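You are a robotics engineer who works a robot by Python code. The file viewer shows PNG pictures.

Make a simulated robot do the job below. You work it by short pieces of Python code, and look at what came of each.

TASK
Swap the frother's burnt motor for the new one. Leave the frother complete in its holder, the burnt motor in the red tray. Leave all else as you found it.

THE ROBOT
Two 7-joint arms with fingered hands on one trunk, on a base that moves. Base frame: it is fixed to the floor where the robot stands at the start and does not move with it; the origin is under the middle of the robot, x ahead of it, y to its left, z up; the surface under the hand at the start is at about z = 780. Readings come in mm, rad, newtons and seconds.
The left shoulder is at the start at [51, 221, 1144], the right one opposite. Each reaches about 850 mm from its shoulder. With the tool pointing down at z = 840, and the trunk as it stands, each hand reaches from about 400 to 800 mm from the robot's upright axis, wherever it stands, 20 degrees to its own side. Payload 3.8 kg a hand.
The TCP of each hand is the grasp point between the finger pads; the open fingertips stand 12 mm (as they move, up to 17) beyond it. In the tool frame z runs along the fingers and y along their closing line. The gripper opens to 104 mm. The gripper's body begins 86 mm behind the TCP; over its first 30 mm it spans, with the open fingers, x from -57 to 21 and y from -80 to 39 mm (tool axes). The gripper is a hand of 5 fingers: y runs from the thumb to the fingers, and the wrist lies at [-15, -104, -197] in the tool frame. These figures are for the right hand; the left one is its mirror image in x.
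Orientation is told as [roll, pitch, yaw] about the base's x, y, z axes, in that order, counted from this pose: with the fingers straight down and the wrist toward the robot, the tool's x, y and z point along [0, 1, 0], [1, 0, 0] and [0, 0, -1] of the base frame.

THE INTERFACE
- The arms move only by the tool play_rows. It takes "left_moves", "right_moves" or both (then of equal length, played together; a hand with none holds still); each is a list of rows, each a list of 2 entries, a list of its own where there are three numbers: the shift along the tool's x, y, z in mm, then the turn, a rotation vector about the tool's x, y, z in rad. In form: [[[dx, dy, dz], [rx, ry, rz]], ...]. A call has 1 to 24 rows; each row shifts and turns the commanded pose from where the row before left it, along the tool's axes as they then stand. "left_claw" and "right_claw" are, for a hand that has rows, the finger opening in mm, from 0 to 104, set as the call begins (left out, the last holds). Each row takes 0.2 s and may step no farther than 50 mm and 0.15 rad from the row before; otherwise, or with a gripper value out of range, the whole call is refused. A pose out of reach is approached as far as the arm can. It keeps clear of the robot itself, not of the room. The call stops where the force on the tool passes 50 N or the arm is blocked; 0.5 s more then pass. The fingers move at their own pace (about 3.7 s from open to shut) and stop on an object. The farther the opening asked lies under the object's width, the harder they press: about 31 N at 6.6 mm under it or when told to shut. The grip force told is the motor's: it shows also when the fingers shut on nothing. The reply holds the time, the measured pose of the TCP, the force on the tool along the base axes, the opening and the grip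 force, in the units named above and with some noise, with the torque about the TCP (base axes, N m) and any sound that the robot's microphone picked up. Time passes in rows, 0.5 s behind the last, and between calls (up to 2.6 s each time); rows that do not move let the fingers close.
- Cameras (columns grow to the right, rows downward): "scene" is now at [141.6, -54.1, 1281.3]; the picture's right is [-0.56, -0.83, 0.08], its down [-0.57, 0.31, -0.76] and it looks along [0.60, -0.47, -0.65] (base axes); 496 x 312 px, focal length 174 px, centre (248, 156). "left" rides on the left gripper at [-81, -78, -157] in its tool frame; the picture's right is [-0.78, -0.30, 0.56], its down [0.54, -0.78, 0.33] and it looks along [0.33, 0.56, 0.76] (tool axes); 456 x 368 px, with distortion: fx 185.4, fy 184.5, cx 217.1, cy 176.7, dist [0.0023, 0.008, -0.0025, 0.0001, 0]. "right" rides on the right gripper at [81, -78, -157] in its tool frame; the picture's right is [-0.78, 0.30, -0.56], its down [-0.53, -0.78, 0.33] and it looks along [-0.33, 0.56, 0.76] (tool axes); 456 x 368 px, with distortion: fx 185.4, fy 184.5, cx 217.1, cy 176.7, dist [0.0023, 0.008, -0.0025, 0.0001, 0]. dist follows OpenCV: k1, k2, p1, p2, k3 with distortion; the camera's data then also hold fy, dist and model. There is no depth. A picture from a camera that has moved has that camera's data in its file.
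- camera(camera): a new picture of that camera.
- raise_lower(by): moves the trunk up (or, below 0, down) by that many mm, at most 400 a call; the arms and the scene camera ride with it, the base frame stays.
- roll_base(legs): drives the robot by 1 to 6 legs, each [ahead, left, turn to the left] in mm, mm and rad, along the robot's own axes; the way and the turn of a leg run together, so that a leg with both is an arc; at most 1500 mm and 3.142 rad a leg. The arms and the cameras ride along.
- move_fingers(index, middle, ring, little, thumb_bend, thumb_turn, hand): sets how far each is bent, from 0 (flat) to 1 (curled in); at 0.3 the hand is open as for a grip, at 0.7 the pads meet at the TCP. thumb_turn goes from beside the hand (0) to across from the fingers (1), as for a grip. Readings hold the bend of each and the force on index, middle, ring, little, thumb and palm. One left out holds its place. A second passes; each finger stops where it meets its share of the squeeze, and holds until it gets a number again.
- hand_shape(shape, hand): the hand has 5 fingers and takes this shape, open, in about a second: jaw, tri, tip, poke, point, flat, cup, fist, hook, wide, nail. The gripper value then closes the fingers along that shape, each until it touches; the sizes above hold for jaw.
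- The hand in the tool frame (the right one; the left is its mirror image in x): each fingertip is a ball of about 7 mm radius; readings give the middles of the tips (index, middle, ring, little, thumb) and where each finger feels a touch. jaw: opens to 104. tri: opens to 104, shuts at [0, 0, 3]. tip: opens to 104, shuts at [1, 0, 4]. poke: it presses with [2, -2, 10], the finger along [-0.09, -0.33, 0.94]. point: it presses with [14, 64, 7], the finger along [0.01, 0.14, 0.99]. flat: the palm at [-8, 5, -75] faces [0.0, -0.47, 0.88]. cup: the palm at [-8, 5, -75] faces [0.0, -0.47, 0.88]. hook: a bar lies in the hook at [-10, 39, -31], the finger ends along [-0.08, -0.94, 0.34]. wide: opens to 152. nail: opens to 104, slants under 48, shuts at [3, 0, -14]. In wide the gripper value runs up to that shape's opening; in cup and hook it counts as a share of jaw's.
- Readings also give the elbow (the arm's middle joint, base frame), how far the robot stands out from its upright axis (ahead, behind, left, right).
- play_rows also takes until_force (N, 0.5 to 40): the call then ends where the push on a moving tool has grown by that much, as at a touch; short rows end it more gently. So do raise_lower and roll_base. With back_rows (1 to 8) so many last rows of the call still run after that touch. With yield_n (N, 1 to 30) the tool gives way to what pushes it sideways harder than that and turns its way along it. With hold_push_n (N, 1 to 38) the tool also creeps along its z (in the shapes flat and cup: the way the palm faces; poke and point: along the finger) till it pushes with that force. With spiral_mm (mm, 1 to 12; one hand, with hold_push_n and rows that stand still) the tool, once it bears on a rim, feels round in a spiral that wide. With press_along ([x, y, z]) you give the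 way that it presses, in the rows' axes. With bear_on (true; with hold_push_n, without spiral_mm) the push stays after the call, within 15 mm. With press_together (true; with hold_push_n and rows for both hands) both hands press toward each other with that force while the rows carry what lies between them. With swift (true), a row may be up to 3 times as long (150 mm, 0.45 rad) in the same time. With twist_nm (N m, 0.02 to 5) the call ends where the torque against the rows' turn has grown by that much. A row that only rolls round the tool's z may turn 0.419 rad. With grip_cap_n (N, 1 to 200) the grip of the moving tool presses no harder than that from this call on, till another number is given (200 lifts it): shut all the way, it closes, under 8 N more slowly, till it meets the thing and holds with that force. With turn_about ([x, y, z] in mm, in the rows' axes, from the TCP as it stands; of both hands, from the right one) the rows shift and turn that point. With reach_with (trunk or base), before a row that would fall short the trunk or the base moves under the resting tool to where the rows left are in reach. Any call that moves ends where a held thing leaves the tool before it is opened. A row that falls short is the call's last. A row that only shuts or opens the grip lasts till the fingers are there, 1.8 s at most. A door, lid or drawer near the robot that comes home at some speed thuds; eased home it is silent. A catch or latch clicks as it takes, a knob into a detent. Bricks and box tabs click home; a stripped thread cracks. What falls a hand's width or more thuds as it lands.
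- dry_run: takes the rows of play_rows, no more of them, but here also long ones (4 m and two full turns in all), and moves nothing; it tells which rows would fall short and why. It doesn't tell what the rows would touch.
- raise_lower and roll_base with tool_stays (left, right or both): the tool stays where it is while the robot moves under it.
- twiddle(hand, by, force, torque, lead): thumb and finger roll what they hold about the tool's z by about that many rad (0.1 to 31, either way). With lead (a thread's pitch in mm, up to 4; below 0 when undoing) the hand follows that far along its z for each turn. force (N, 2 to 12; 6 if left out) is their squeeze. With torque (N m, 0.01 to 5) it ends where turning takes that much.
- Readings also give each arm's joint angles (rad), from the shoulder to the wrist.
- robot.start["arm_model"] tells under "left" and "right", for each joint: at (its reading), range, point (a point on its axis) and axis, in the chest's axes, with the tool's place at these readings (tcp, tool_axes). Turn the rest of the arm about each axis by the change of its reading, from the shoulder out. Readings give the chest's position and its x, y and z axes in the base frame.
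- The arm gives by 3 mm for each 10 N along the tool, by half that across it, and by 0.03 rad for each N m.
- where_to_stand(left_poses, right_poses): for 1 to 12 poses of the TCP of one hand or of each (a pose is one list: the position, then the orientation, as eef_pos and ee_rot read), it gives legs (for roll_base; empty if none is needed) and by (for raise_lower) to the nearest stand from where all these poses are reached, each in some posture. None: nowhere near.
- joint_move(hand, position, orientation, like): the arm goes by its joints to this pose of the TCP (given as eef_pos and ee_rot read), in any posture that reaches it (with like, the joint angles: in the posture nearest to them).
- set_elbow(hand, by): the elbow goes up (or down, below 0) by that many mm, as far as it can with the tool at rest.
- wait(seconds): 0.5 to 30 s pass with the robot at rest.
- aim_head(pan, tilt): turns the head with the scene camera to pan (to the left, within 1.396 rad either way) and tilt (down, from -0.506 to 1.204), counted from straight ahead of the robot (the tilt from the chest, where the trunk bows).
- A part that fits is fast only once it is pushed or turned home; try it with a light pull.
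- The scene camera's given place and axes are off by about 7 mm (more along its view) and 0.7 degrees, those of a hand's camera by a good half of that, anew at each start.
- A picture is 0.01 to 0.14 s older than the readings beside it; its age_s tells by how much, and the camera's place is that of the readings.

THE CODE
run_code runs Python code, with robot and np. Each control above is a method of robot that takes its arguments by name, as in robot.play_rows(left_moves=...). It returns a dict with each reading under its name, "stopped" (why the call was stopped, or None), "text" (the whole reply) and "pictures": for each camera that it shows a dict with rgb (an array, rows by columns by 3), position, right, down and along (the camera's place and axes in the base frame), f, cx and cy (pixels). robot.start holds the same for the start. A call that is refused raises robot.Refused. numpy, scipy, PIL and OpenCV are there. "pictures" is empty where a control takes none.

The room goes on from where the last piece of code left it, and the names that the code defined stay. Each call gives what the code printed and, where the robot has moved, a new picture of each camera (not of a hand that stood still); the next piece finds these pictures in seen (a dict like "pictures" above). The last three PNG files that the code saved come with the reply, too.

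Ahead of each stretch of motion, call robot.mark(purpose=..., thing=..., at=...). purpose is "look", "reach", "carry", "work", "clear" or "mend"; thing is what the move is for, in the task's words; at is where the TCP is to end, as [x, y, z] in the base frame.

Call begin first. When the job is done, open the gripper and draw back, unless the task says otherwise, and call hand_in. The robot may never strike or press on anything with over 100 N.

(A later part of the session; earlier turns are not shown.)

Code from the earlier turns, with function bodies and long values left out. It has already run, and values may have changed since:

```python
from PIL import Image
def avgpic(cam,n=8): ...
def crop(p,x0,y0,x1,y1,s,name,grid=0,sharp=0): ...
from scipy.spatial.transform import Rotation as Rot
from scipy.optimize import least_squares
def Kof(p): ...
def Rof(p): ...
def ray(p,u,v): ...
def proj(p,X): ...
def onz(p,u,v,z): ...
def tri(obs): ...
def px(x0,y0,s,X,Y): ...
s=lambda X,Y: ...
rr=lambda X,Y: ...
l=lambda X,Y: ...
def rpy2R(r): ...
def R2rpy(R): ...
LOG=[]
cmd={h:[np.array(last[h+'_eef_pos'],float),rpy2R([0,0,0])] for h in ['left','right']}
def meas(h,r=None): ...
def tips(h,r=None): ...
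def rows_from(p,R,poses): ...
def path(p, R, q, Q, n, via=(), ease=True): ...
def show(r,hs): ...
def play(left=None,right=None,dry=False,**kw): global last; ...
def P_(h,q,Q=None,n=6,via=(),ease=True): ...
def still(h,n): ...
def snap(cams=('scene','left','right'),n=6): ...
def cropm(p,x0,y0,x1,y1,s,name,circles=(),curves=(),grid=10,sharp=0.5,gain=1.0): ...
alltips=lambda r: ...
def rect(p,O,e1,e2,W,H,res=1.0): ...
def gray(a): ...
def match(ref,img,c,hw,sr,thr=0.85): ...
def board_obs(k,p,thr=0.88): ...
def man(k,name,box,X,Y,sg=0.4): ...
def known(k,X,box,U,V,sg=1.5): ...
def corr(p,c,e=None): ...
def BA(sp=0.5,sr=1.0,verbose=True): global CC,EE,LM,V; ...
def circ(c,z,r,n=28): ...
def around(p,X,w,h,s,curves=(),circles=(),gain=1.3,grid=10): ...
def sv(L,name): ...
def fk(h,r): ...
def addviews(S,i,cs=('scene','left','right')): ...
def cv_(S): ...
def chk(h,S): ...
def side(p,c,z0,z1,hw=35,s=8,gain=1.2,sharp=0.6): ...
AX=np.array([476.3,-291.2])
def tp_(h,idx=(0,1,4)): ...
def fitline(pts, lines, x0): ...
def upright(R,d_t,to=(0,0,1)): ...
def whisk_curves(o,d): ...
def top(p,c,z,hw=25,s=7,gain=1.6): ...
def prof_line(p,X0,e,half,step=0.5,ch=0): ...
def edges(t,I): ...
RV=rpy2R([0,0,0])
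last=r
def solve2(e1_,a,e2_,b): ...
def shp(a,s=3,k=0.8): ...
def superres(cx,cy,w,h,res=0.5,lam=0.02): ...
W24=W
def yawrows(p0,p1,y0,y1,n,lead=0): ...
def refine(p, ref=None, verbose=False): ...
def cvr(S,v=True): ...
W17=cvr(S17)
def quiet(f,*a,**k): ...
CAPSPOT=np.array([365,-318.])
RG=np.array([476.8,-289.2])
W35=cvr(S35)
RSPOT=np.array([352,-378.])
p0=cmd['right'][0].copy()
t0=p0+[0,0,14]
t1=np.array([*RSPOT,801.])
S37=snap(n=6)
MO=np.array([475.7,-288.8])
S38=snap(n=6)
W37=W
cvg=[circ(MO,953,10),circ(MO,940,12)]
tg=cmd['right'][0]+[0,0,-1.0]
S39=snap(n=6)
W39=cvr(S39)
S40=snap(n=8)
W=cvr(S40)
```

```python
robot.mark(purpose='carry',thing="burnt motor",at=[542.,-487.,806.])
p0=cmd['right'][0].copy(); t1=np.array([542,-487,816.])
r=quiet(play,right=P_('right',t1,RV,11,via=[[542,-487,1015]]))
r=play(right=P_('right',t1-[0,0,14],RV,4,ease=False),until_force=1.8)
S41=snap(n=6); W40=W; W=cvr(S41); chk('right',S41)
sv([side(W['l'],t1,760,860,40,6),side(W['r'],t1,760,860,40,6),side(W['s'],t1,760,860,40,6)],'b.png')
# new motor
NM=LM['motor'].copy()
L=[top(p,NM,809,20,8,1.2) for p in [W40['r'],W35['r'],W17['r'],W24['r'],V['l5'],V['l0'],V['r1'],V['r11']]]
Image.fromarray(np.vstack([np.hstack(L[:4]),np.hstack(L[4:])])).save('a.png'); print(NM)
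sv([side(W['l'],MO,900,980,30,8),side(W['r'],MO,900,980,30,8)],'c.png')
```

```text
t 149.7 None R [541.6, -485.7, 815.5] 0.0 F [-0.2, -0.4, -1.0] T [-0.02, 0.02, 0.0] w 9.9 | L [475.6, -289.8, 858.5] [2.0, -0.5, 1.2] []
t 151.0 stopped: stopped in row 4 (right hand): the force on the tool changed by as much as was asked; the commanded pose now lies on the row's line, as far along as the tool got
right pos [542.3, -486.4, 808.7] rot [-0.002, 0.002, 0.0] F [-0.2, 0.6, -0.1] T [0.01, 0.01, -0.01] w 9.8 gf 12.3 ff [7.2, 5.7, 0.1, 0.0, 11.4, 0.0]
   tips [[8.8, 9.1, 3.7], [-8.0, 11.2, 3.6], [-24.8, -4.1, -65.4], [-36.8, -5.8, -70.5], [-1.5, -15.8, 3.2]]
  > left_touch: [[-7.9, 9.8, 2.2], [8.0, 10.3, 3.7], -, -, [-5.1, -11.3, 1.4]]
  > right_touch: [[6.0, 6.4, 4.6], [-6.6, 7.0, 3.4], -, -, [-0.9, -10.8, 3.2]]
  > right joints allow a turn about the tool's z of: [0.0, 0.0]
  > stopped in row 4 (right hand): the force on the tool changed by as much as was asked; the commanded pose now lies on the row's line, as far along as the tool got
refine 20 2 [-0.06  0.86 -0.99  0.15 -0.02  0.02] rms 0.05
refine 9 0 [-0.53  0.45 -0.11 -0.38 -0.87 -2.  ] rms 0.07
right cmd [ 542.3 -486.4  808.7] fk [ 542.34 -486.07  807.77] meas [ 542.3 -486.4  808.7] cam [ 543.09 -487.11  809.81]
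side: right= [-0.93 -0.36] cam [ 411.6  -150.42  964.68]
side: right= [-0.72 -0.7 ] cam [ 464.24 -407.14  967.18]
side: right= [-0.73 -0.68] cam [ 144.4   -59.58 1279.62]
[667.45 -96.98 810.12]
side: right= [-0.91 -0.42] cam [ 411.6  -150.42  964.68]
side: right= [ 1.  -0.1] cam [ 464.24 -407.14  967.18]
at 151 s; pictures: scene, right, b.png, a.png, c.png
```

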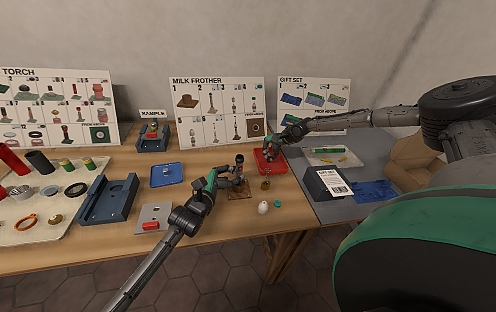

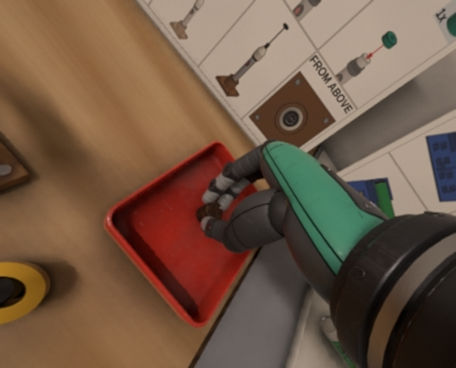

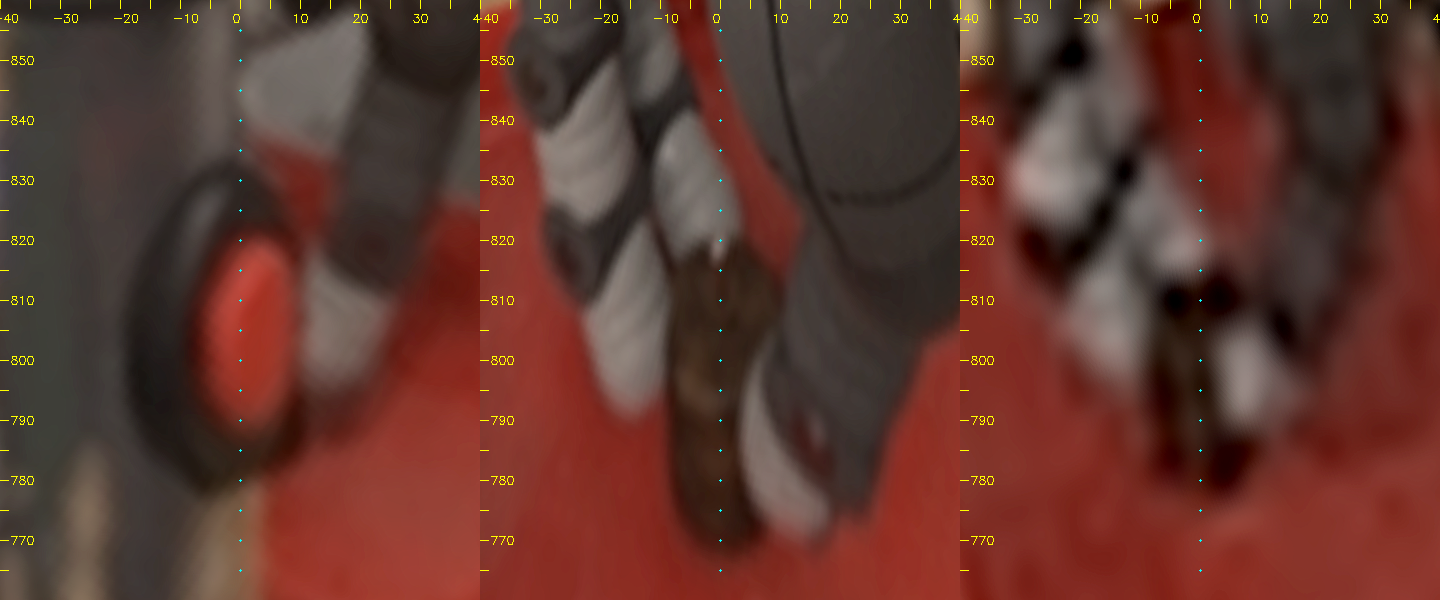

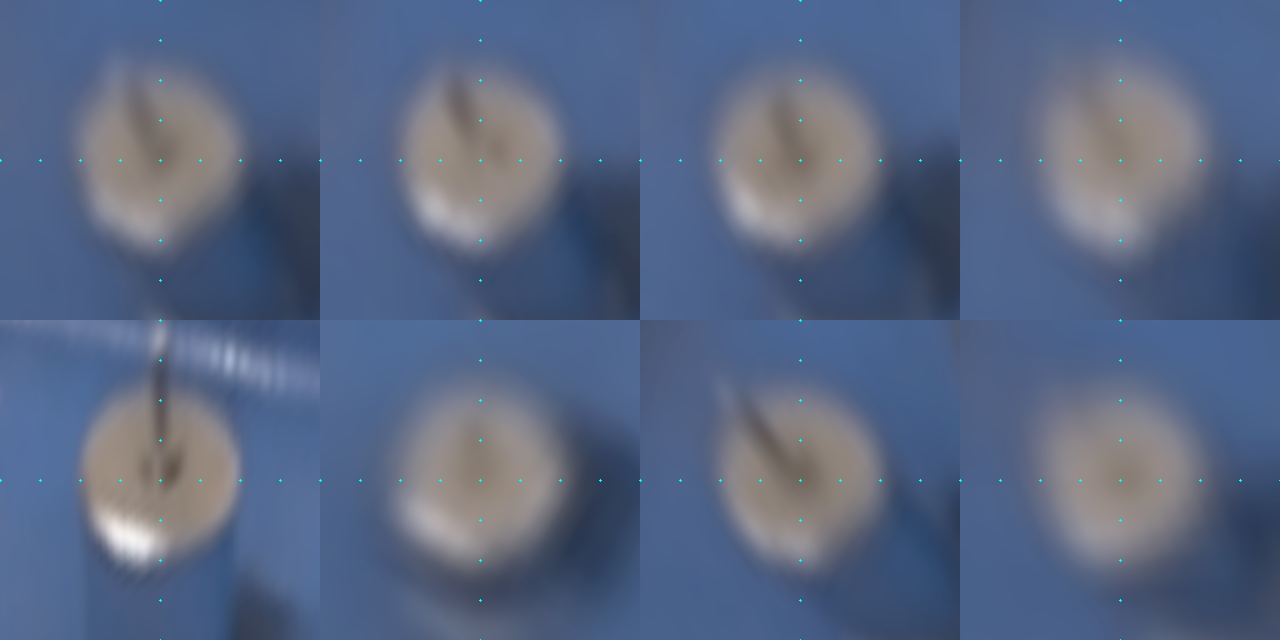

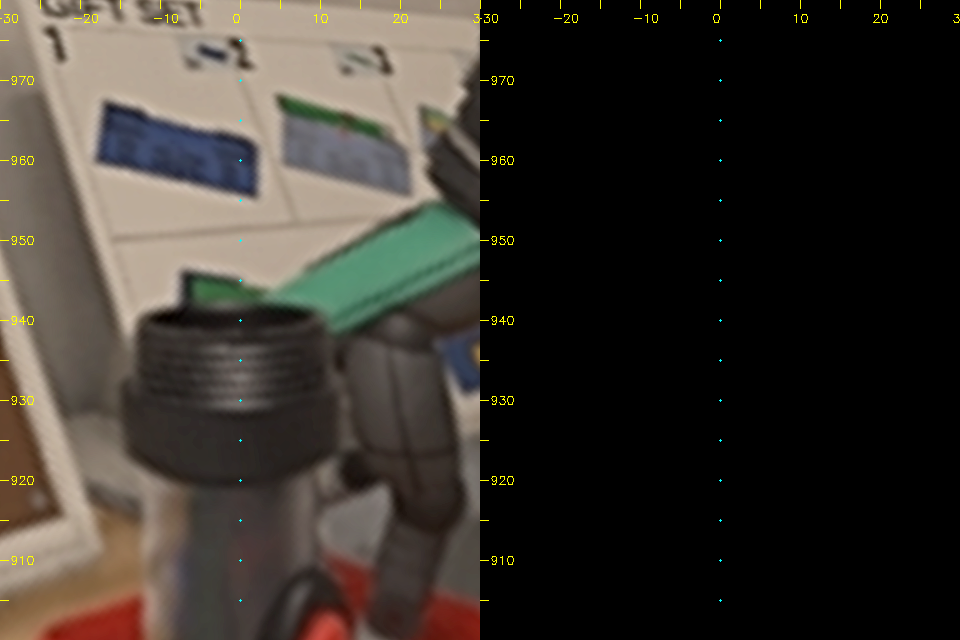

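```python
cmd['right'][0]=np.array([542,-487,808.6])
robot.mark(purpose='clear',thing="burnt motor",at=[542.,-487.,860.])
r=quiet(play,right=still('right',1),right_claw=34)
NM=np.array([668.2,-96.8]); RN=rpy2R([0,0,0.45])
tg=np.array([*NM,808.3])+RN[:,1]*1.6
ps=P_('right',tg,RN,15,via=[[542,-487,1010],[tg[0],tg[1],1020]])
d_=play(right=ps,dry=True); print(last['right_joint angles'],last['right_elbow'])
if 'every row is in reach' in d_['text']:
    robot.mark(purpose='reach',thing="new motor",at=[float(x) for x in tg])
    r=play(right=ps)
    S42=snap(n=6); W=cvr(S42); chk('right',S42); print(r['right_elbow'])
    cvg=[circ(NM,809.3,10),circ(NM,784.3,10)]
    sv([around(W['r'],[*NM,805],80,72,10,cvg,tp_('right')),around(W['s'],[*NM,805],40,36,20,cvg,tp_('right'))],'a.png')
    print(tips('right')[[0,1,4]])
```

```text
t 152.7 None R [542.4, -486.4, 808.7] 0.0 F [-0.2, -0.1, 0.3] T [0.0, 0.03, 0.02] w 33.1 | L [477.1, -289.7, 859.0] [0.7, 0.7, 1.9] []
right hand would fall short: row 12, 13, 14, 15 (row 12: joint 1, 2 at its end (1 is at the shoulder); short by 29.0 mm and 0.017 rad; another posture of the arm reaches the last pose; with reach_with the robot looks for a place from which the rows are in reach)
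right fingertips at the last pose, as now bent (base frame): [[689.0, -78.0, 803.0], [696.0, -94.0, 803.0], [675.0, -122.0, 863.0], [680.0, -132.0, 870.0], [648.0, -107.0, 804.0]]
[-0.833, 1.925, 0.384, 1.489, 1.749, -0.342, 0.159] [158.4, -492.6, 1182.2]
at 153 s; pictures: scene, right
```

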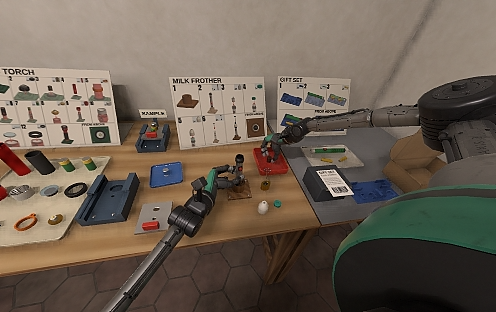

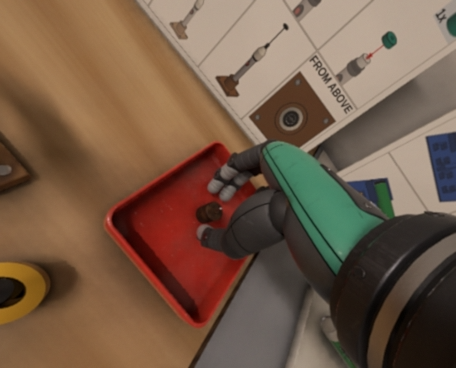

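```python
for yw in [-0.4,0,0.25,0.7,1.0,1.3]:
    RN=rpy2R([0,0,yw]); tg=np.array([*NM,808.3])+RN[:,1]*1.6
    ps=P_('right',tg,RN,16,via=[[542,-487,1010],[tg[0],tg[1],1020]])
    print(yw,robot.dry_run(right_moves=rows_from(*cmd['right'],ps))['text'].split('\n')[0])
def fkall(h,q,r=None):
    r=r or last; m=robot.start['arm_model'][h]; T=np.eye(4); pts=[]
    A=np.array(r['chest axes']).T; c=np.array(r['chest position'])
    for a0,a,pt,ax in zip(m['at'],q,m['point'],m['axis']):
        pts.append(c+A@(T[:3,:3]@np.array(pt)+T[:3,3]))
        Rr=Rot.from_rotvec(np.array(ax)/np.linalg.norm(ax)*(a-a0)).as_matrix(); M=np.eye(4); M[:3,:3]=Rr; M[:3,3]=np.array(pt)-Rr@np.array(pt); T=T@M
    return c+A@(T[:3,:3]@np.array(m['tcp'])+T[:3,3]),A@T[:3,:3]@np.array(m['tool_axes']).T,np.array(pts)
def ik(h,p,R,q0,w=0.3):
    rg=np.array(robot.start['arm_model'][h]['range'])
    def f(q):
        a,B,_=fkall(h,q); return np.r_[a-p,200*Rot.from_matrix(B.T@R).as_rotvec(),w*(q-q0)]
    so=least_squares(f,np.clip(q0,rg[:,0]+.01,rg[:,1]-.01),bounds=(rg[:,0],rg[:,1])); return so.x,np.linalg.norm(f(so.x)[:6])
for yw in [0,0.45,0.9]:
  for q0 in [last['right_joint angles'],[1.4,0.3,1.2,1.2,-0.5,-1,0],[1.4,0.3,1.2,1.2,1.0,1,0]]:
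    q,e=ik('right',np.array([*NM,808.]),rpy2R([0,0,yw]),np.array(q0)); print(yw,q,round(e,1),fkall('right',q)[2][[3,5]].round(0).tolist())
print([ (r_['time_s'],r_['right_joint angles']) for r_ in LOG[::6]])
print(last['left_joint angles'],last['left_elbow'])
```

```text
-0.4 right hand would fall short: row 12, 13, 14, 15, 16 (row 12: joint 1, 2 at its end (1 is at the shoulder); short by 38.0 mm and 0.035 rad; another posture of the arm reaches the last pose; with reach_with the robot looks for a place from which the rows are in reach)
0 right hand would fall short: row 12, 13, 14, 15, 16 (row 12: joint 1, 2 at its end (1 is at the shoulder); short by 14.0 mm and 0.0 rad; another posture of the arm reaches the last pose; with reach_with the robot looks for a place from which the rows are in reach)
0.25 right hand would fall short: row 12, 13, 14, 15, 16 (row 12: joint 1, 2 at its end (1 is at the shoulder); short by 3.0 mm and 0.0 rad; another posture of the arm reaches the last pose; with reach_with the robot looks for a place from which the rows are in reach)
0.7 right hand would fall short: row 13, 14, 15, 16 (row 13: joint 1, 2 at its end (1 is at the shoulder); short by 37.0 mm and 0.052 rad; another posture of the arm reaches the last pose; with reach_with the robot looks for a place from which the rows are in reach)
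1.0 right hand would fall short: row 12, 13, 14, 15, 16 (row 12: joint 1, 2 at its end (1 is at the shoulder); short by 11.0 mm and 0.017 rad; another posture of the arm reaches the last pose; with reach_with the robot looks for a place from which the rows are in reach)
1.3 right hand would fall short: row 12, 13, 14, 15, 16 (row 12: joint 1, 2 at its end (1 is at the shoulder); short by 29.0 mm and 0.07 rad; another posture of the arm reaches the last pose; with reach_with the robot looks for a place from which the rows are in reach)
0 [-1.15  2.57  0.84  1.57  0.96 -0.56  1.48] 63.5 [[305.0, -361.0, 1191.0], [515.0, -172.0, 1022.0]]
0 [ 0.8  -0.4   0.2   1.23 -0.43 -1.19 -0.04] 0.0 [[240.0, -112.0, 944.0], [564.0, -112.0, 1005.0]]
0 [ 1.86 -0.4   2.57  0.83  0.98  0.57  2.83] 44.8 [[328.0, -121.0, 1155.0], [623.0, -137.0, 1010.0]]
0.45 [-1.15  2.57  0.8   1.5   1.27 -0.31  0.83] 54.5 [[305.0, -362.0, 1190.0], [530.0, -195.0, 1018.0]]
0.45 [ 0.89 -0.4   0.38  1.17 -0.19 -1.26 -0.64] 0.0 [[257.0, -117.0, 959.0], [581.0, -156.0, 1005.0]]
0.45 [ 1.91 -0.4   2.57  1.    1.55  0.67  1.9 ] 20.7 [[327.0, -121.0, 1171.0], [606.0, -173.0, 1004.0]]
0.9 [-1.15  2.57  0.78  1.42  2.34 -0.26 -0.58] 61.0 [[305.0, -362.0, 1190.0], [547.0, -217.0, 1020.0]]
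0.9 [ 1.11 -0.4   0.72  0.94 -0.19 -1.39 -1.19] 0.0 [[292.0, -124.0, 1002.0], [615.0, -188.0, 1005.0]]
0.9 [ 1.85 -0.4   2.43  0.94  1.69  0.94  1.51] 0.0 [[329.0, -124.0, 1155.0], [615.0, -188.0, 1005.0]]
[(4.7, [-0.307, 1.342, 0.836, 2.004, 1.36, -1.37, 0.264]), (15.3, [-0.208, 1.323, 0.756, 2.035, 1.656, -1.175, 0.705]), (29.9, [-0.321, 1.302, 0.569, 2.152, 1.461, -0.918, 0.799]), (42.7, [-0.377, 1.777, 0.637, 2.203, 1.299, -1.094, 0.869]), (53.4, [-0.443, 1.761, 0.59, 2.224, 1.189, -1.025, 0.922]), (61.7, [-0.548, 1.785, 0.614, 1.93, 2.03, -0.855, -0.567]), (73.6, [-0.899, 2.14, 0.84, 1.459, 2.538, -1.417, -1.766]), (90.3, [-0.892, 2.145, 0.827, 1.454, 2.546, -1.419, -1.768]), (106.8, [-0.866, 2.152, 0.798, 1.459, 2.562, -1.414, -1.775]), (123.2, [-0.602, 0.93, 0.374, 2.421, 0.6, -1.059, 0.555]), (136.3, [-0.6, 0.675, 0.553, 2.339, 0.764, -1.093, 0.157]), (149.7, [-0.806, 1.916, 0.379, 1.497, 1.744, -0.361, 0.159])]
[0.665, -0.021, -1.066, 1.337, 0.288, -0.215, 1.59] [210.6, 190.7, 895.1]
at 153 s; pictures: scene
```

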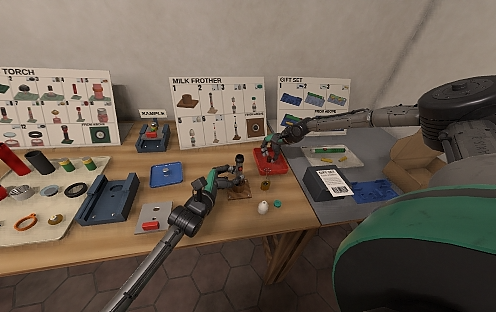

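```python
print(cmd['left'][0],meas('left')[0])
for yw,pt in [(-0.5,0),(-0.35,0),(-0.5,-0.08)]:
    RN=rpy2R([0,pt,yw]); tg=np.array([*NM,808.3])+RN[:,1]*2
    ps=P_('left',tg,RN,15,via=[cmd['left'][0]+[10,130,30],[tg[0],tg[1],960]])
    ps2=path(tg,RN,np.array([*AX,952.]),rpy2R([0,pt,-0.7]),9,via=[tg+[0,0,150],[*AX,1030]])
    print(yw,robot.dry_run(left_moves=rows_from(*cmd['left'],ps+ps2))['text'].split('\n')[0])
    q,e=ik('left',tg,RN,np.array(last['left_joint angles'])); print(q,e,fkall('left',q)[2][[3,5]].round(0).tolist())
    q,e=ik('left',*ps2[-1],q); print(q,e,fkall('left',q)[2][[3,5]].round(0).tolist())
W=cvr(S40)
sv([top(W['r'],RSPOT,790.5,25,7,1.2),top(cvr(S38)['r'],RSPOT,790.5,25,7,1.2),top(W['l'],RSPOT,790.5,25,7,1.2)],'a.png')
sv([top(W['r'],CAPSPOT,823.3,25,7,1.2),top(W37['r'],CAPSPOT,823.3,25,7,1.2),top(W['l'],CAPSPOT,823.3,25,7,1.2)],'b.png')
```

```text
[ 476.26 -291.    859.9 ] [ 477.1 -289.7  859. ]
-0.5 every row is in reach
[ 1.29 -0.14 -1.07  0.64  0.74 -0.9   0.24] 0.0030247945383524203 [[318.0, 155.0, 1036.0], [586.0, -34.0, 1006.0]]
[ 1.38 -0.38 -1.15  1.1   0.65 -1.34  0.61] 0.0005839128617166185 [[303.0, 89.0, 1066.0], [406.0, -212.0, 1149.0]]
-0.35 every row is in reach
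[ 1.29 -0.15 -1.11  0.67  0.63 -0.94  0.47] 0.002397643597170451 [[317.0, 152.0, 1036.0], [577.0, -48.0, 1006.0]]
[ 1.39 -0.37 -1.16  1.1   0.66 -1.34  0.61] 0.0004008286010716398 [[304.0, 90.0, 1067.0], [406.0, -212.0, 1149.0]]
-0.5 every row is in reach
[ 1.27 -0.04 -1.16  0.8   0.73 -0.84  0.36] 0.0022290200589275525 [[319.0, 181.0, 1025.0], [572.0, -27.0, 997.0]]
[ 1.38 -0.31 -1.22  1.2   0.64 -1.28  0.69] 0.0005026604231261881 [[310.0, 106.0, 1062.0], [394.0, -202.0, 1140.0]]
refine 20 2 [ 0.07  0.73 -1.18 -0.4  -0.04 -0.17] rms 0.05
refine 19 0 [ 0.02  0.16 -0.1   1.72 -0.29 -0.88] rms 0.15
refine 18 2 [ 0.11  0.7  -1.16 -0.48 -0.05 -0.09] rms 0.08
refine 18 0 [ 0.89 -0.07  0.09  0.55  1.38  0.77] rms 0.04
at 153 s; pictures: scene, a.png, b.png
```

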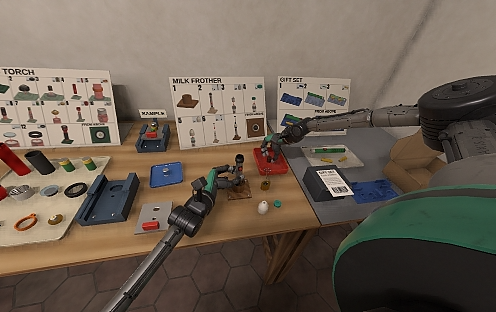

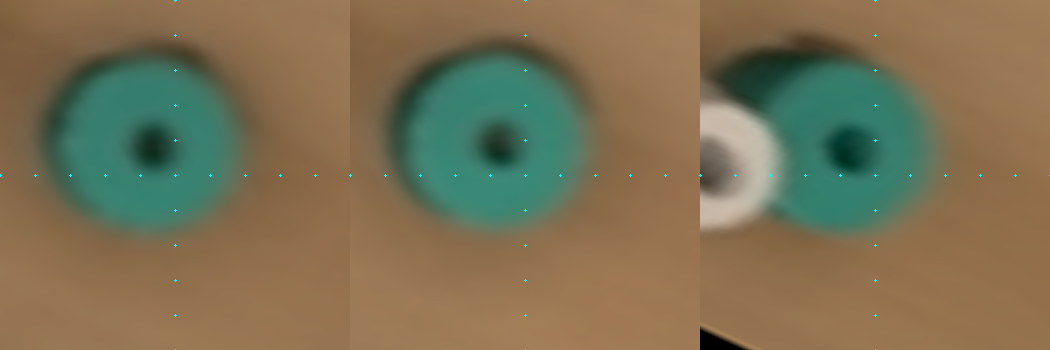

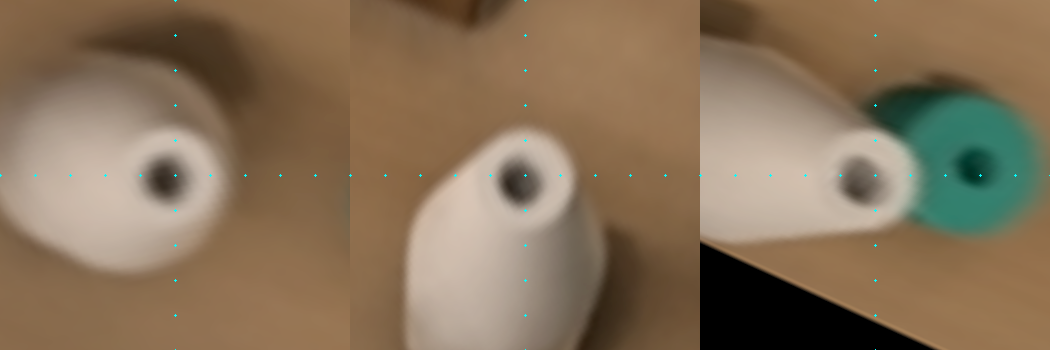

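```python
RSP=np.array([356.2,-374.6]); CSP=np.array([364.4,-316.8])
robot.mark(purpose='clear',thing="frother's handle",at=[482.,-230.,875.])
r=quiet(play,left=still('left',1),left_claw=38)
S43=snap(('left',),n=6); W43=cvr(S43)
RN=rpy2R([0,0,-0.45]); tg=np.array([*NM,809.0])+RN[:,1]*2.2
tr_=np.array([RSP[0]+1.0,RSP[1]-1.0,794.0])
robot.mark(purpose='reach',thing="new motor",at=[float(x) for x in tg])
pl=P_('left',tg,RN,16,via=[cmd['left'][0]+[8,130,30],[tg[0],tg[1],960]])
pr=P_('right',tr_,RV,16,via=[[542,-487,1010],[350,-470,960],[352,-376,950]])
print(np.array([p for p,_ in pr]).round(0).tolist())
r=play(left=pl,right=pr,right_claw=36)
S44=snap(n=6); W=cvr(S44); chk('left',S44); chk('right',S44)
cvg=[circ(NM,809.3,10),circ(NM,784.3,10)]
sv([around(W['l'],[*NM,805],70,70,10,cvg,tp_('left')),around(W['r'],[*RSP,788],70,70,10,[circ(RSP,790.5,12.2)],tp_('right'))],'a.png')
print(tips('left')[[0,1,4]]);print(tips('right')[[0,1,4]])
sv([side(W43['l'],AX,800,980,35,5),side(W['l'],AX,800,980,35,5),side(W['r'],AX,800,980,35,5),side(W['s'],AX,800,980,35,5)],'b.png')
```

```text
t 154.4 None R [542.4, -486.5, 808.7] 0.0 F [0.4, -1.2, 0.2] T [0.02, 0.0, 0.02] w 33.1 | L [476.8, -289.9, 858.8] [0.0, 1.2, 0.2] []
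refine 20 2 [-0.29  0.42 -0.47 -1.33  0.61 -0.72] rms 0.04
[[542.0, -487.0, 820.0], [540.0, -487.0, 838.0], [536.0, -486.0, 860.0], [528.0, -485.0, 886.0], [512.0, -482.0, 912.0], [488.0, -477.0, 935.0], [458.0, -467.0, 949.0], [425.0, -454.0, 952.0], [395.0, -435.0, 944.0], [373.0, -416.0, 926.0], [361.0, -399.0, 900.0], [357.0, -387.0, 872.0], [356.0, -380.0, 846.0], [356.0, -377.0, 823.0], [357.0, -376.0, 805.0], [357.0, -376.0, 794.0]]
t 158.1 stopped: None
left pos [669.3, -97.7, 808.8] rot [-0.001, 0.0, -0.445] F [-0.1, 1.0, 0.0] T [0.0, -0.01, -0.02] w 38.3 gf 0.0 ff [0.1, 0.0, 0.1, 0.1, 0.0, 0.0]
   tips [[-8.8, 25.7, 3.9], [8.4, 26.4, 4.4], [24.7, -6.6, -54.0], [36.4, -7.4, -62.3], [0.1, -27.1, 3.8]]
right pos [358.0, -375.3, 794.2] rot [-0.002, 0.002, 0.0] F [-0.3, 0.3, 0.1] T [-0.05, 0.01, -0.02] w 35.3 gf 0.1 ff [0.1, 0.0, 0.0, 0.0, 0.0, 0.0]
   tips [[8.3, 24.6, 3.9], [-8.8, 24.9, 5.2], [-25.3, -6.7, -56.2], [-36.1, -7.8, -61.8], [-0.2, -26.0, 3.3]]
  > left joints allow a turn about the tool's z of: [0.349, -0.698]
  > right joints allow a turn about the tool's z of: [2.094, -3.665]
refine 3 0 [ 0.41 -0.64 -1.94  4.05 -0.82  2.19] rms 0.12
refine 11 1 [ 1.19 -0.22 -0.21  2.01 -1.39 -0.37] rms 0.19
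left cmd [670.18 -97.76 809.  ] fk [669.79 -96.37 808.28] meas [669.3 -97.7 808.8] cam [669.3  -94.61 808.62]
right cmd [ 357.2 -375.6  794. ] fk [ 357.71 -374.78  793.99] meas [ 358.  -375.3  794.2] cam [ 357.39 -375.81  794.71]
box (188, 174, 10)
box (174, 176, 10)
[[ 688.71 -116.71  804.91]
 [ 696.74 -101.49  804.39]
 [ 644.88  -85.95  805.  ]]
[[ 382.59 -367.01  790.23]
 [ 382.89 -384.11  788.97]
 [ 331.99 -375.51  790.95]]
side: right= [-0.91 -0.42] cam [ 411.87 -150.38  964.74]
side: right= [-0.87  0.5 ] cam [ 568.44 -131.59  961.76]
side: right= [ 0.03 -1.  ] cam [ 279.53 -296.78  953.33]
side: right= [-0.57 -0.82] cam [ 144.4   -59.78 1279.92]
at 158 s; pictures: scene, right, left, a.png, b.png
```

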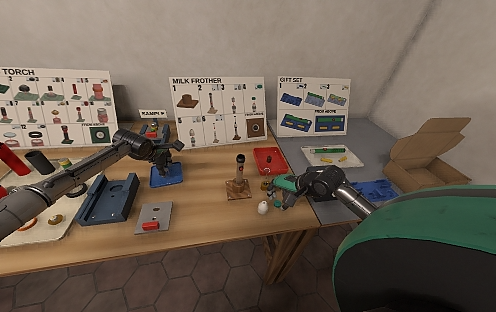

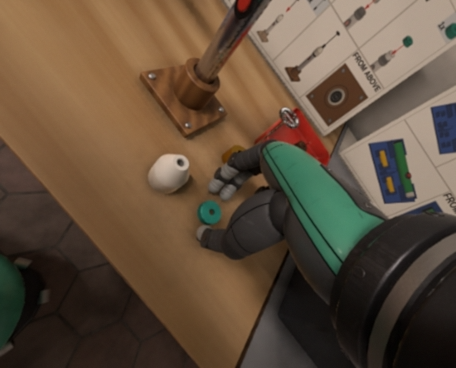

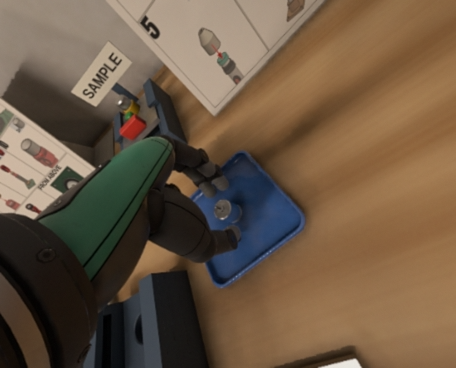

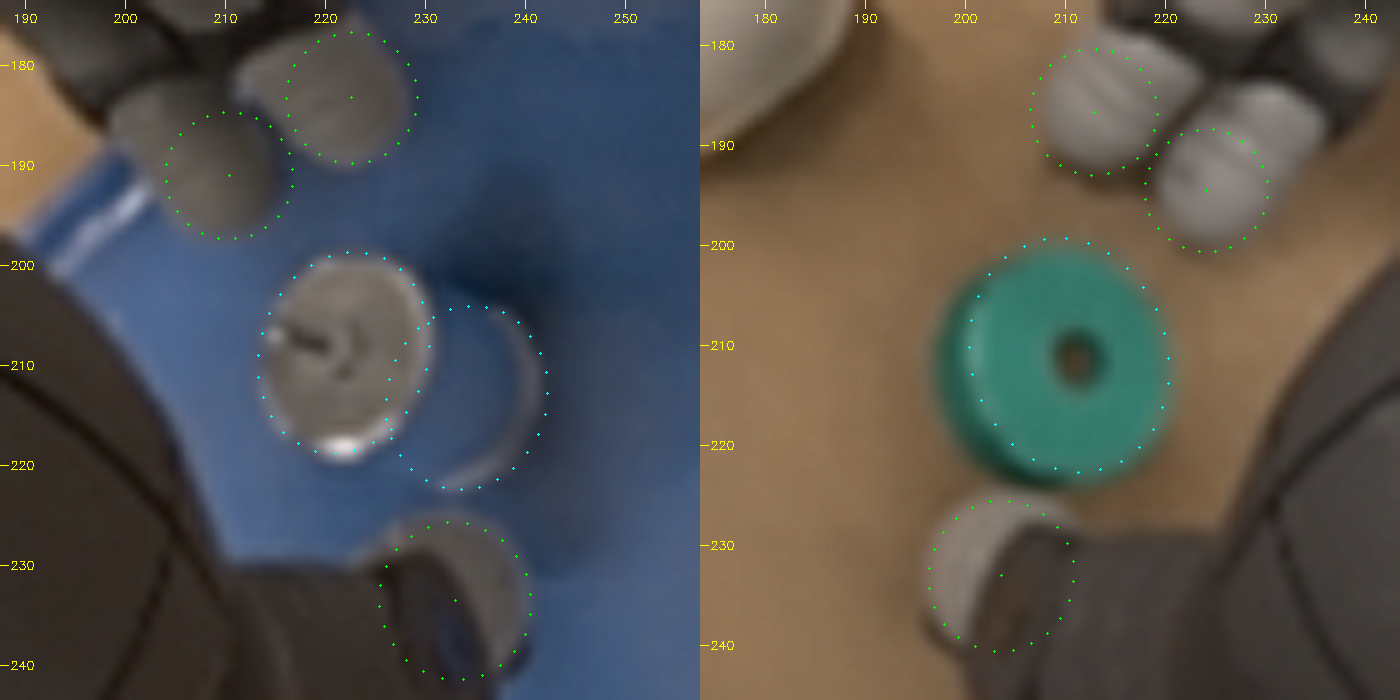

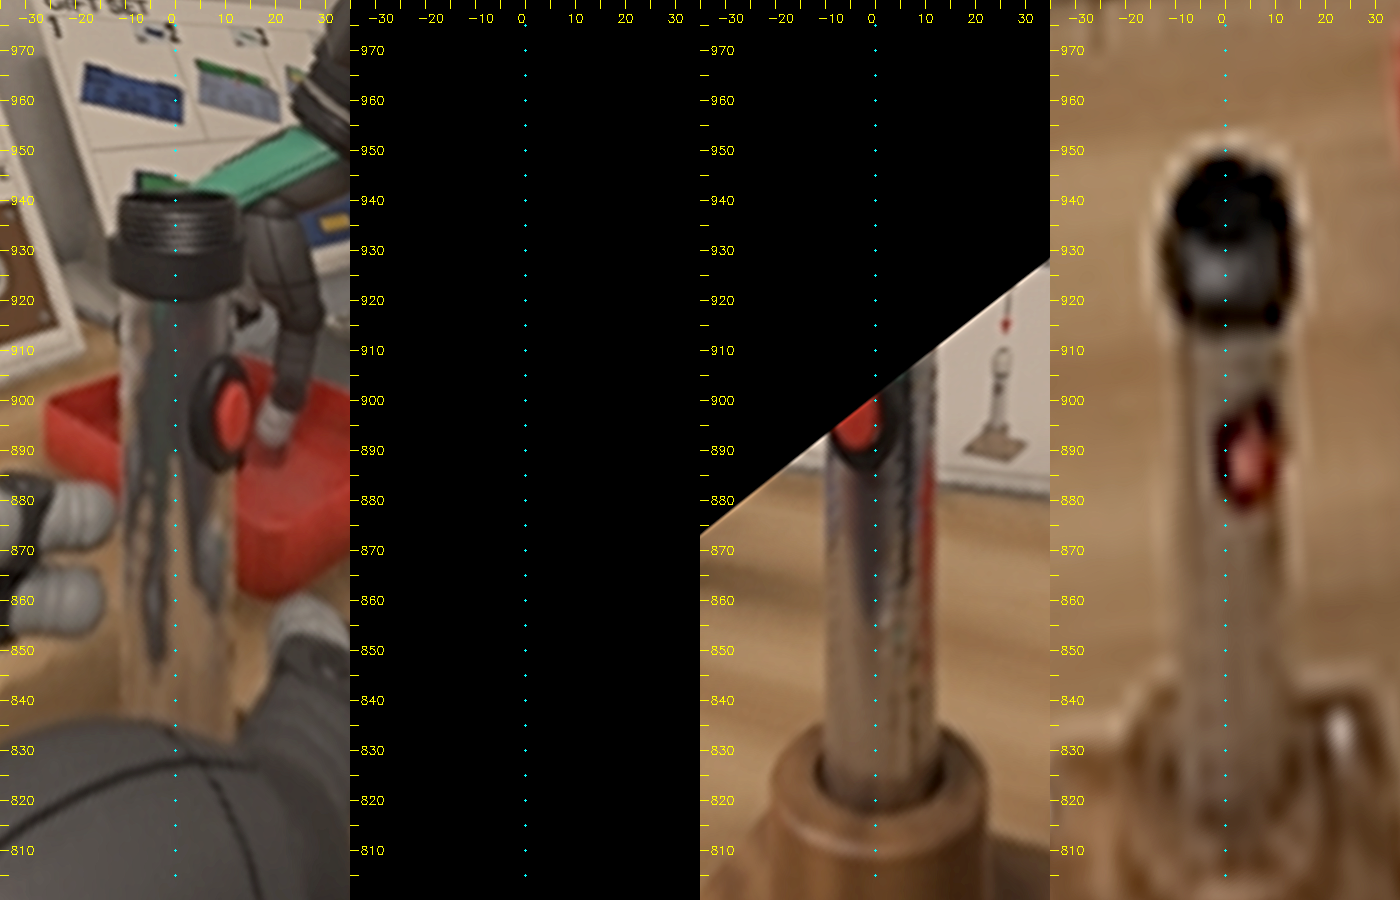

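```python
tl_=cmd['left'][0]+[0.4,-0.3,-0.5]; tr_=cmd['right'][0]+[0,0.3,-1.8]
r=play(left=[(tl_,RN)]*8,right=[(tr_,RV)]*8,left_claw=0,right_claw=0,grip_cap_n=10)
HA=np.array([476.2,-292.1])
RN2=rpy2R([0,0,-0.6]); tg=np.array([*HA,973.])+RN2[:,1]*2.5
if 6<r['left_width']<16 and 12<r['right_width']<22:
    robot.mark(purpose='carry',thing="new motor",at=[float(x) for x in tg-[0,0,21]])
    r=play(left=P_('left',tg,RN2,14,via=[tl_+[0,0,190],[tg[0],tg[1],1040]]),right=P_('right',[362,-400,905],RV,14,via=[tr_+[0,0,70]]))
S45=snap(n=8); W=cvr(S45); chk('left',S45); chk('right',S45)
sv([side(W['l'],HA,900,1000,30,7),side(W['r'],HA,900,1000,30,7),side(W['s'],HA,900,1000,30,7)],'a.png')
sv([around(W['l'],[*HA,955],70,70,10,[circ(HA,940,12)],gain=1.6),around(W['r'],meas('right')[0],70,70,10)],'b.png')
```

```text
t 160.2 stopped: None
left pos [669.2, -98.0, 808.5] rot [-0.001, -0.002, -0.445] F [0.2, -0.5, -0.6] T [-0.03, -0.03, 0.0] w 11.3 gf 10.1 ff [4.4, 5.7, 0.0, 0.0, 9.3, 0.0]
   tips [[-8.8, 10.0, 4.2], [8.1, 12.4, 3.3], [24.8, -6.9, -61.5], [36.7, -7.1, -68.1], [0.0, -16.0, 2.6]]
right pos [357.4, -375.0, 793.3] rot [-0.002, 0.002, 0.0] F [-0.3, 0.7, 1.4] T [0.01, 0.0, -0.05] w 15.6 gf 9.3 ff [4.1, 5.4, 0.0, 0.1, 8.3, 0.0]
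   tips [[9.0, 14.5, 3.9], [-7.3, 16.2, 4.5], [-23.7, -7.7, -64.3], [-36.2, -6.3, -68.6], [0.2, -15.4, 3.6]]
  > left_mean force: [-0.2, 0.06, 0.15]
  > left_touch: [[-6.2, 6.6, 4.4], [6.0, 6.8, 3.6], -, -, [1.0, -10.2, 2.8]]
  > right_mean force: [0.06, -0.02, 1.19]
  > right_touch: [[5.8, 11.7, 5.5], [-6.0, 12.9, 4.6], -, -, [-0.1, -11.4, 4.3]]
  > left joints allow a turn about the tool's z of: [0.349, -0.698]
  > right joints allow a turn about the tool's z of: [2.094, -3.665]
t 163.5 stopped: None
left pos [477.4, -294.2, 971.5] rot [0.003, -0.002, -0.597] F [-0.8, 0.6, -0.8] T [0.02, 0.01, 0.01] w 10.7 gf 10.5 ff [4.4, 6.0, 0.0, 0.0, 9.3, 0.0]
   tips [[-8.8, 10.0, 4.2], [8.1, 12.4, 3.3], [25.2, -3.9, -65.7], [36.4, -5.9, -71.7], [0.0, -16.0, 2.6]]
right pos [362.3, -398.7, 904.4] rot [-0.002, 0.002, 0.0] F [0.2, 0.3, 0.9] T [0.01, 0.03, -0.01] w 13.1 gf 10.2 ff [2.7, 3.6, 0.0, 0.0, 6.2, 0.0]
   tips [[9.4, 11.0, 3.0], [-9.0, 14.6, 3.5], [-25.8, -4.1, -64.9], [-37.5, -6.4, -71.2], [1.2, -9.8, 2.0]]
  > left_touch: [[-6.5, 6.2, 4.5], [7.4, 7.2, 3.7], -, -, [-0.1, -11.3, 2.4]]
  > right_touch: [[4.6, 11.8, 11.2], [-5.5, 10.9, 11.1], -, -, [-2.6, -10.7, 9.9]]
  > left joints allow a turn about the tool's z of: [0.873, -0.175]
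  > right joints allow a turn about the tool's z of: [1.396, -3.491]
refine 19 0 [-0.47 -0.03 -0.58  1.   -1.43 -1.91] rms 0.04
refine 14 1 [ 0.01 -0.71 -0.07 -0.03 -1.06 -0.2 ] rms 0.26
left cmd [ 478.26 -293.51  973.  ] fk [ 477.61 -294.35  971.94] meas [ 477.4 -294.2  971.5] cam [ 475.87 -293.65  972.5 ]
right cmd [ 362. -400.  905.] fk [ 362.49 -399.57  904.14] meas [ 362.3 -398.7  904.4] cam [ 362.29 -400.21  905.01]
side: right= [ 0.21 -0.98] cam [ 371.23 -314.34 1124.44]
side: right= [ 0.14 -0.99] cam [ 284.53 -320.05 1063.04]
side: right= [-0.57 -0.82] cam [ 144.1   -59.68 1280.42]
box (193, 177, 10)
box (178, 174, 10)
at 163 s; pictures: scene, right, left, a.png, b.png
```

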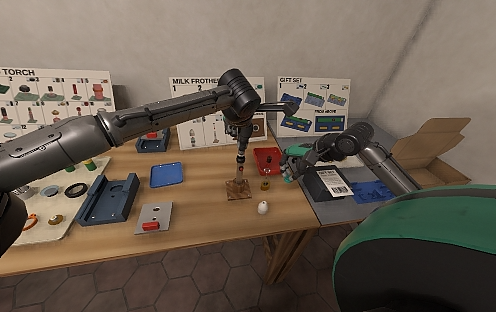

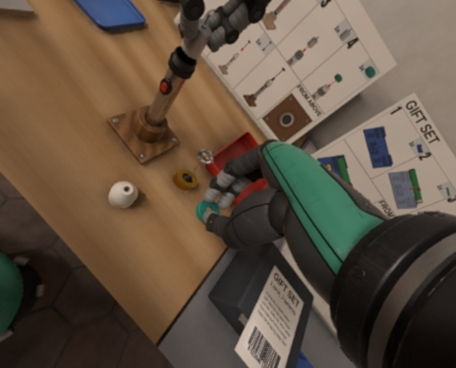

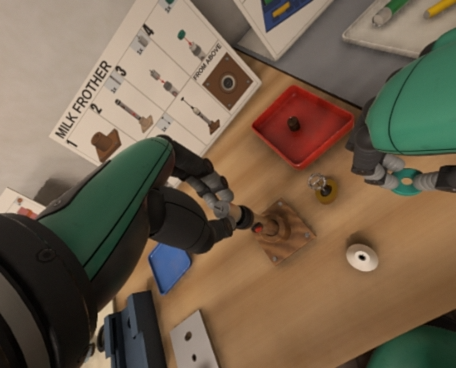

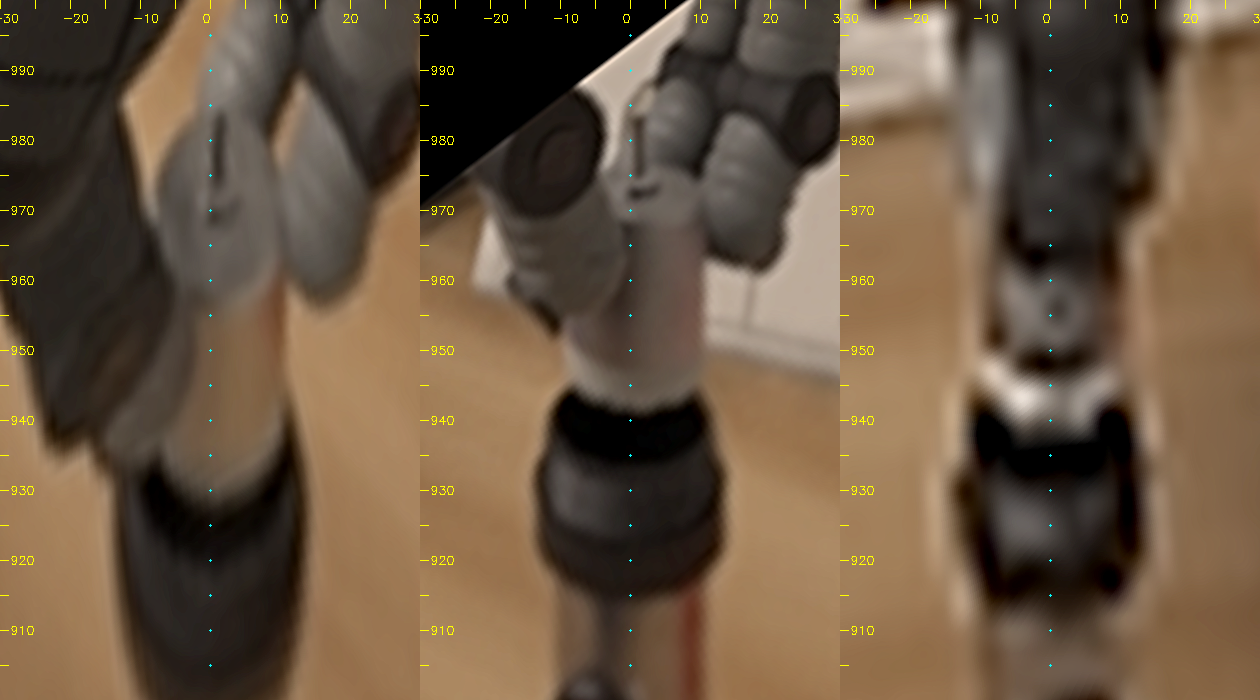

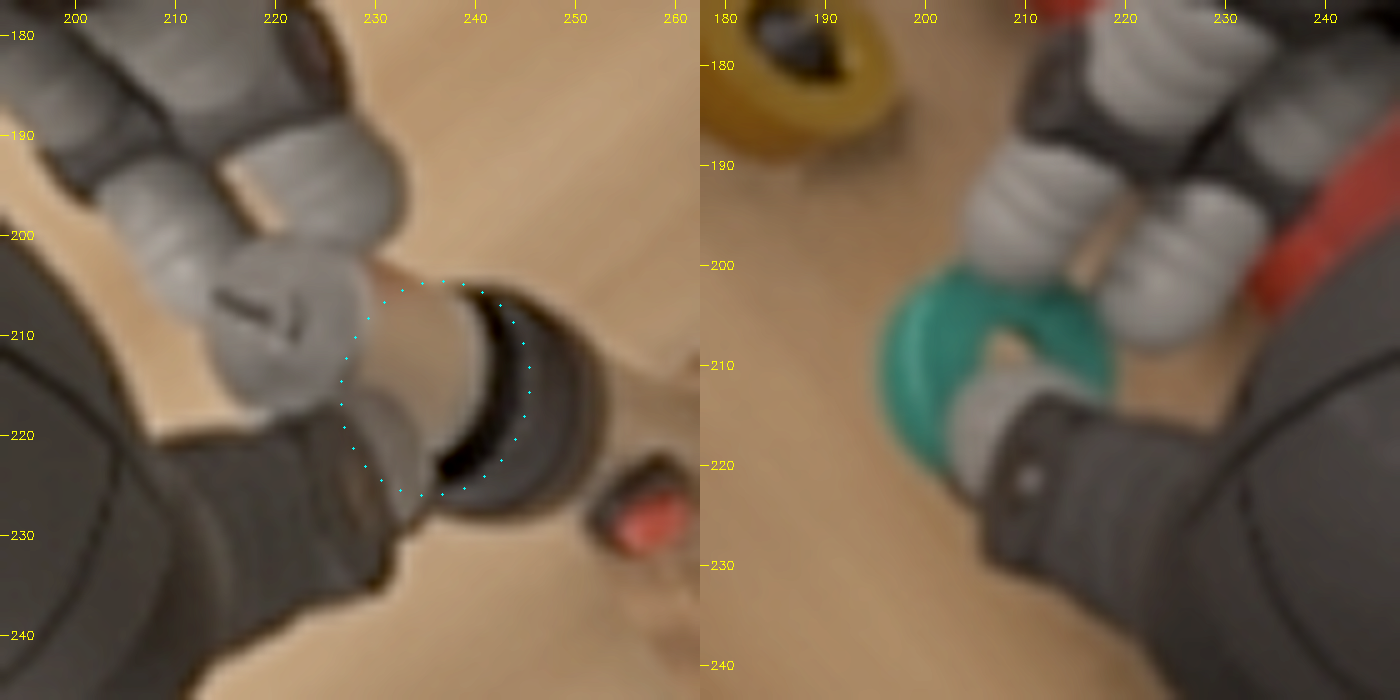

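```python
S46=snap(n=8); W45=W; W=cvr(S46)
p=meas('right')[0]
sv([around(w['r'],p,60,60,11) for w in [W45,W]],'a.png')
sv([around(w['l'],p,100,70,7) for w in [W45,W]],'b.png')
sv([side(W['l'],p,860,950,35,7),side(W['r'],p,860,950,35,7),side(W['s'],p,860,950,35,7)],'c.png')
```

```text
refine 19 0 [-0.47 -0.03 -0.58  1.01 -1.44 -1.92] rms 0.04
refine 14 1 [ 0.01 -0.7  -0.07 -0.02 -1.04 -0.24] rms 0.26
box (183, 179, 11)
box (183, 179, 11)
box (356, 141, 7)
box (356, 141, 7)
side: right= [-0.99  0.11] cam [ 371.23 -314.34 1124.43]
side: right= [-0.71 -0.7 ] cam [ 284.52 -320.06 1063.03]
side: right= [-0.84 -0.54] cam [ 144.1   -59.68 1280.42]
at 163 s; pictures: a.png, b.png, c.png
```

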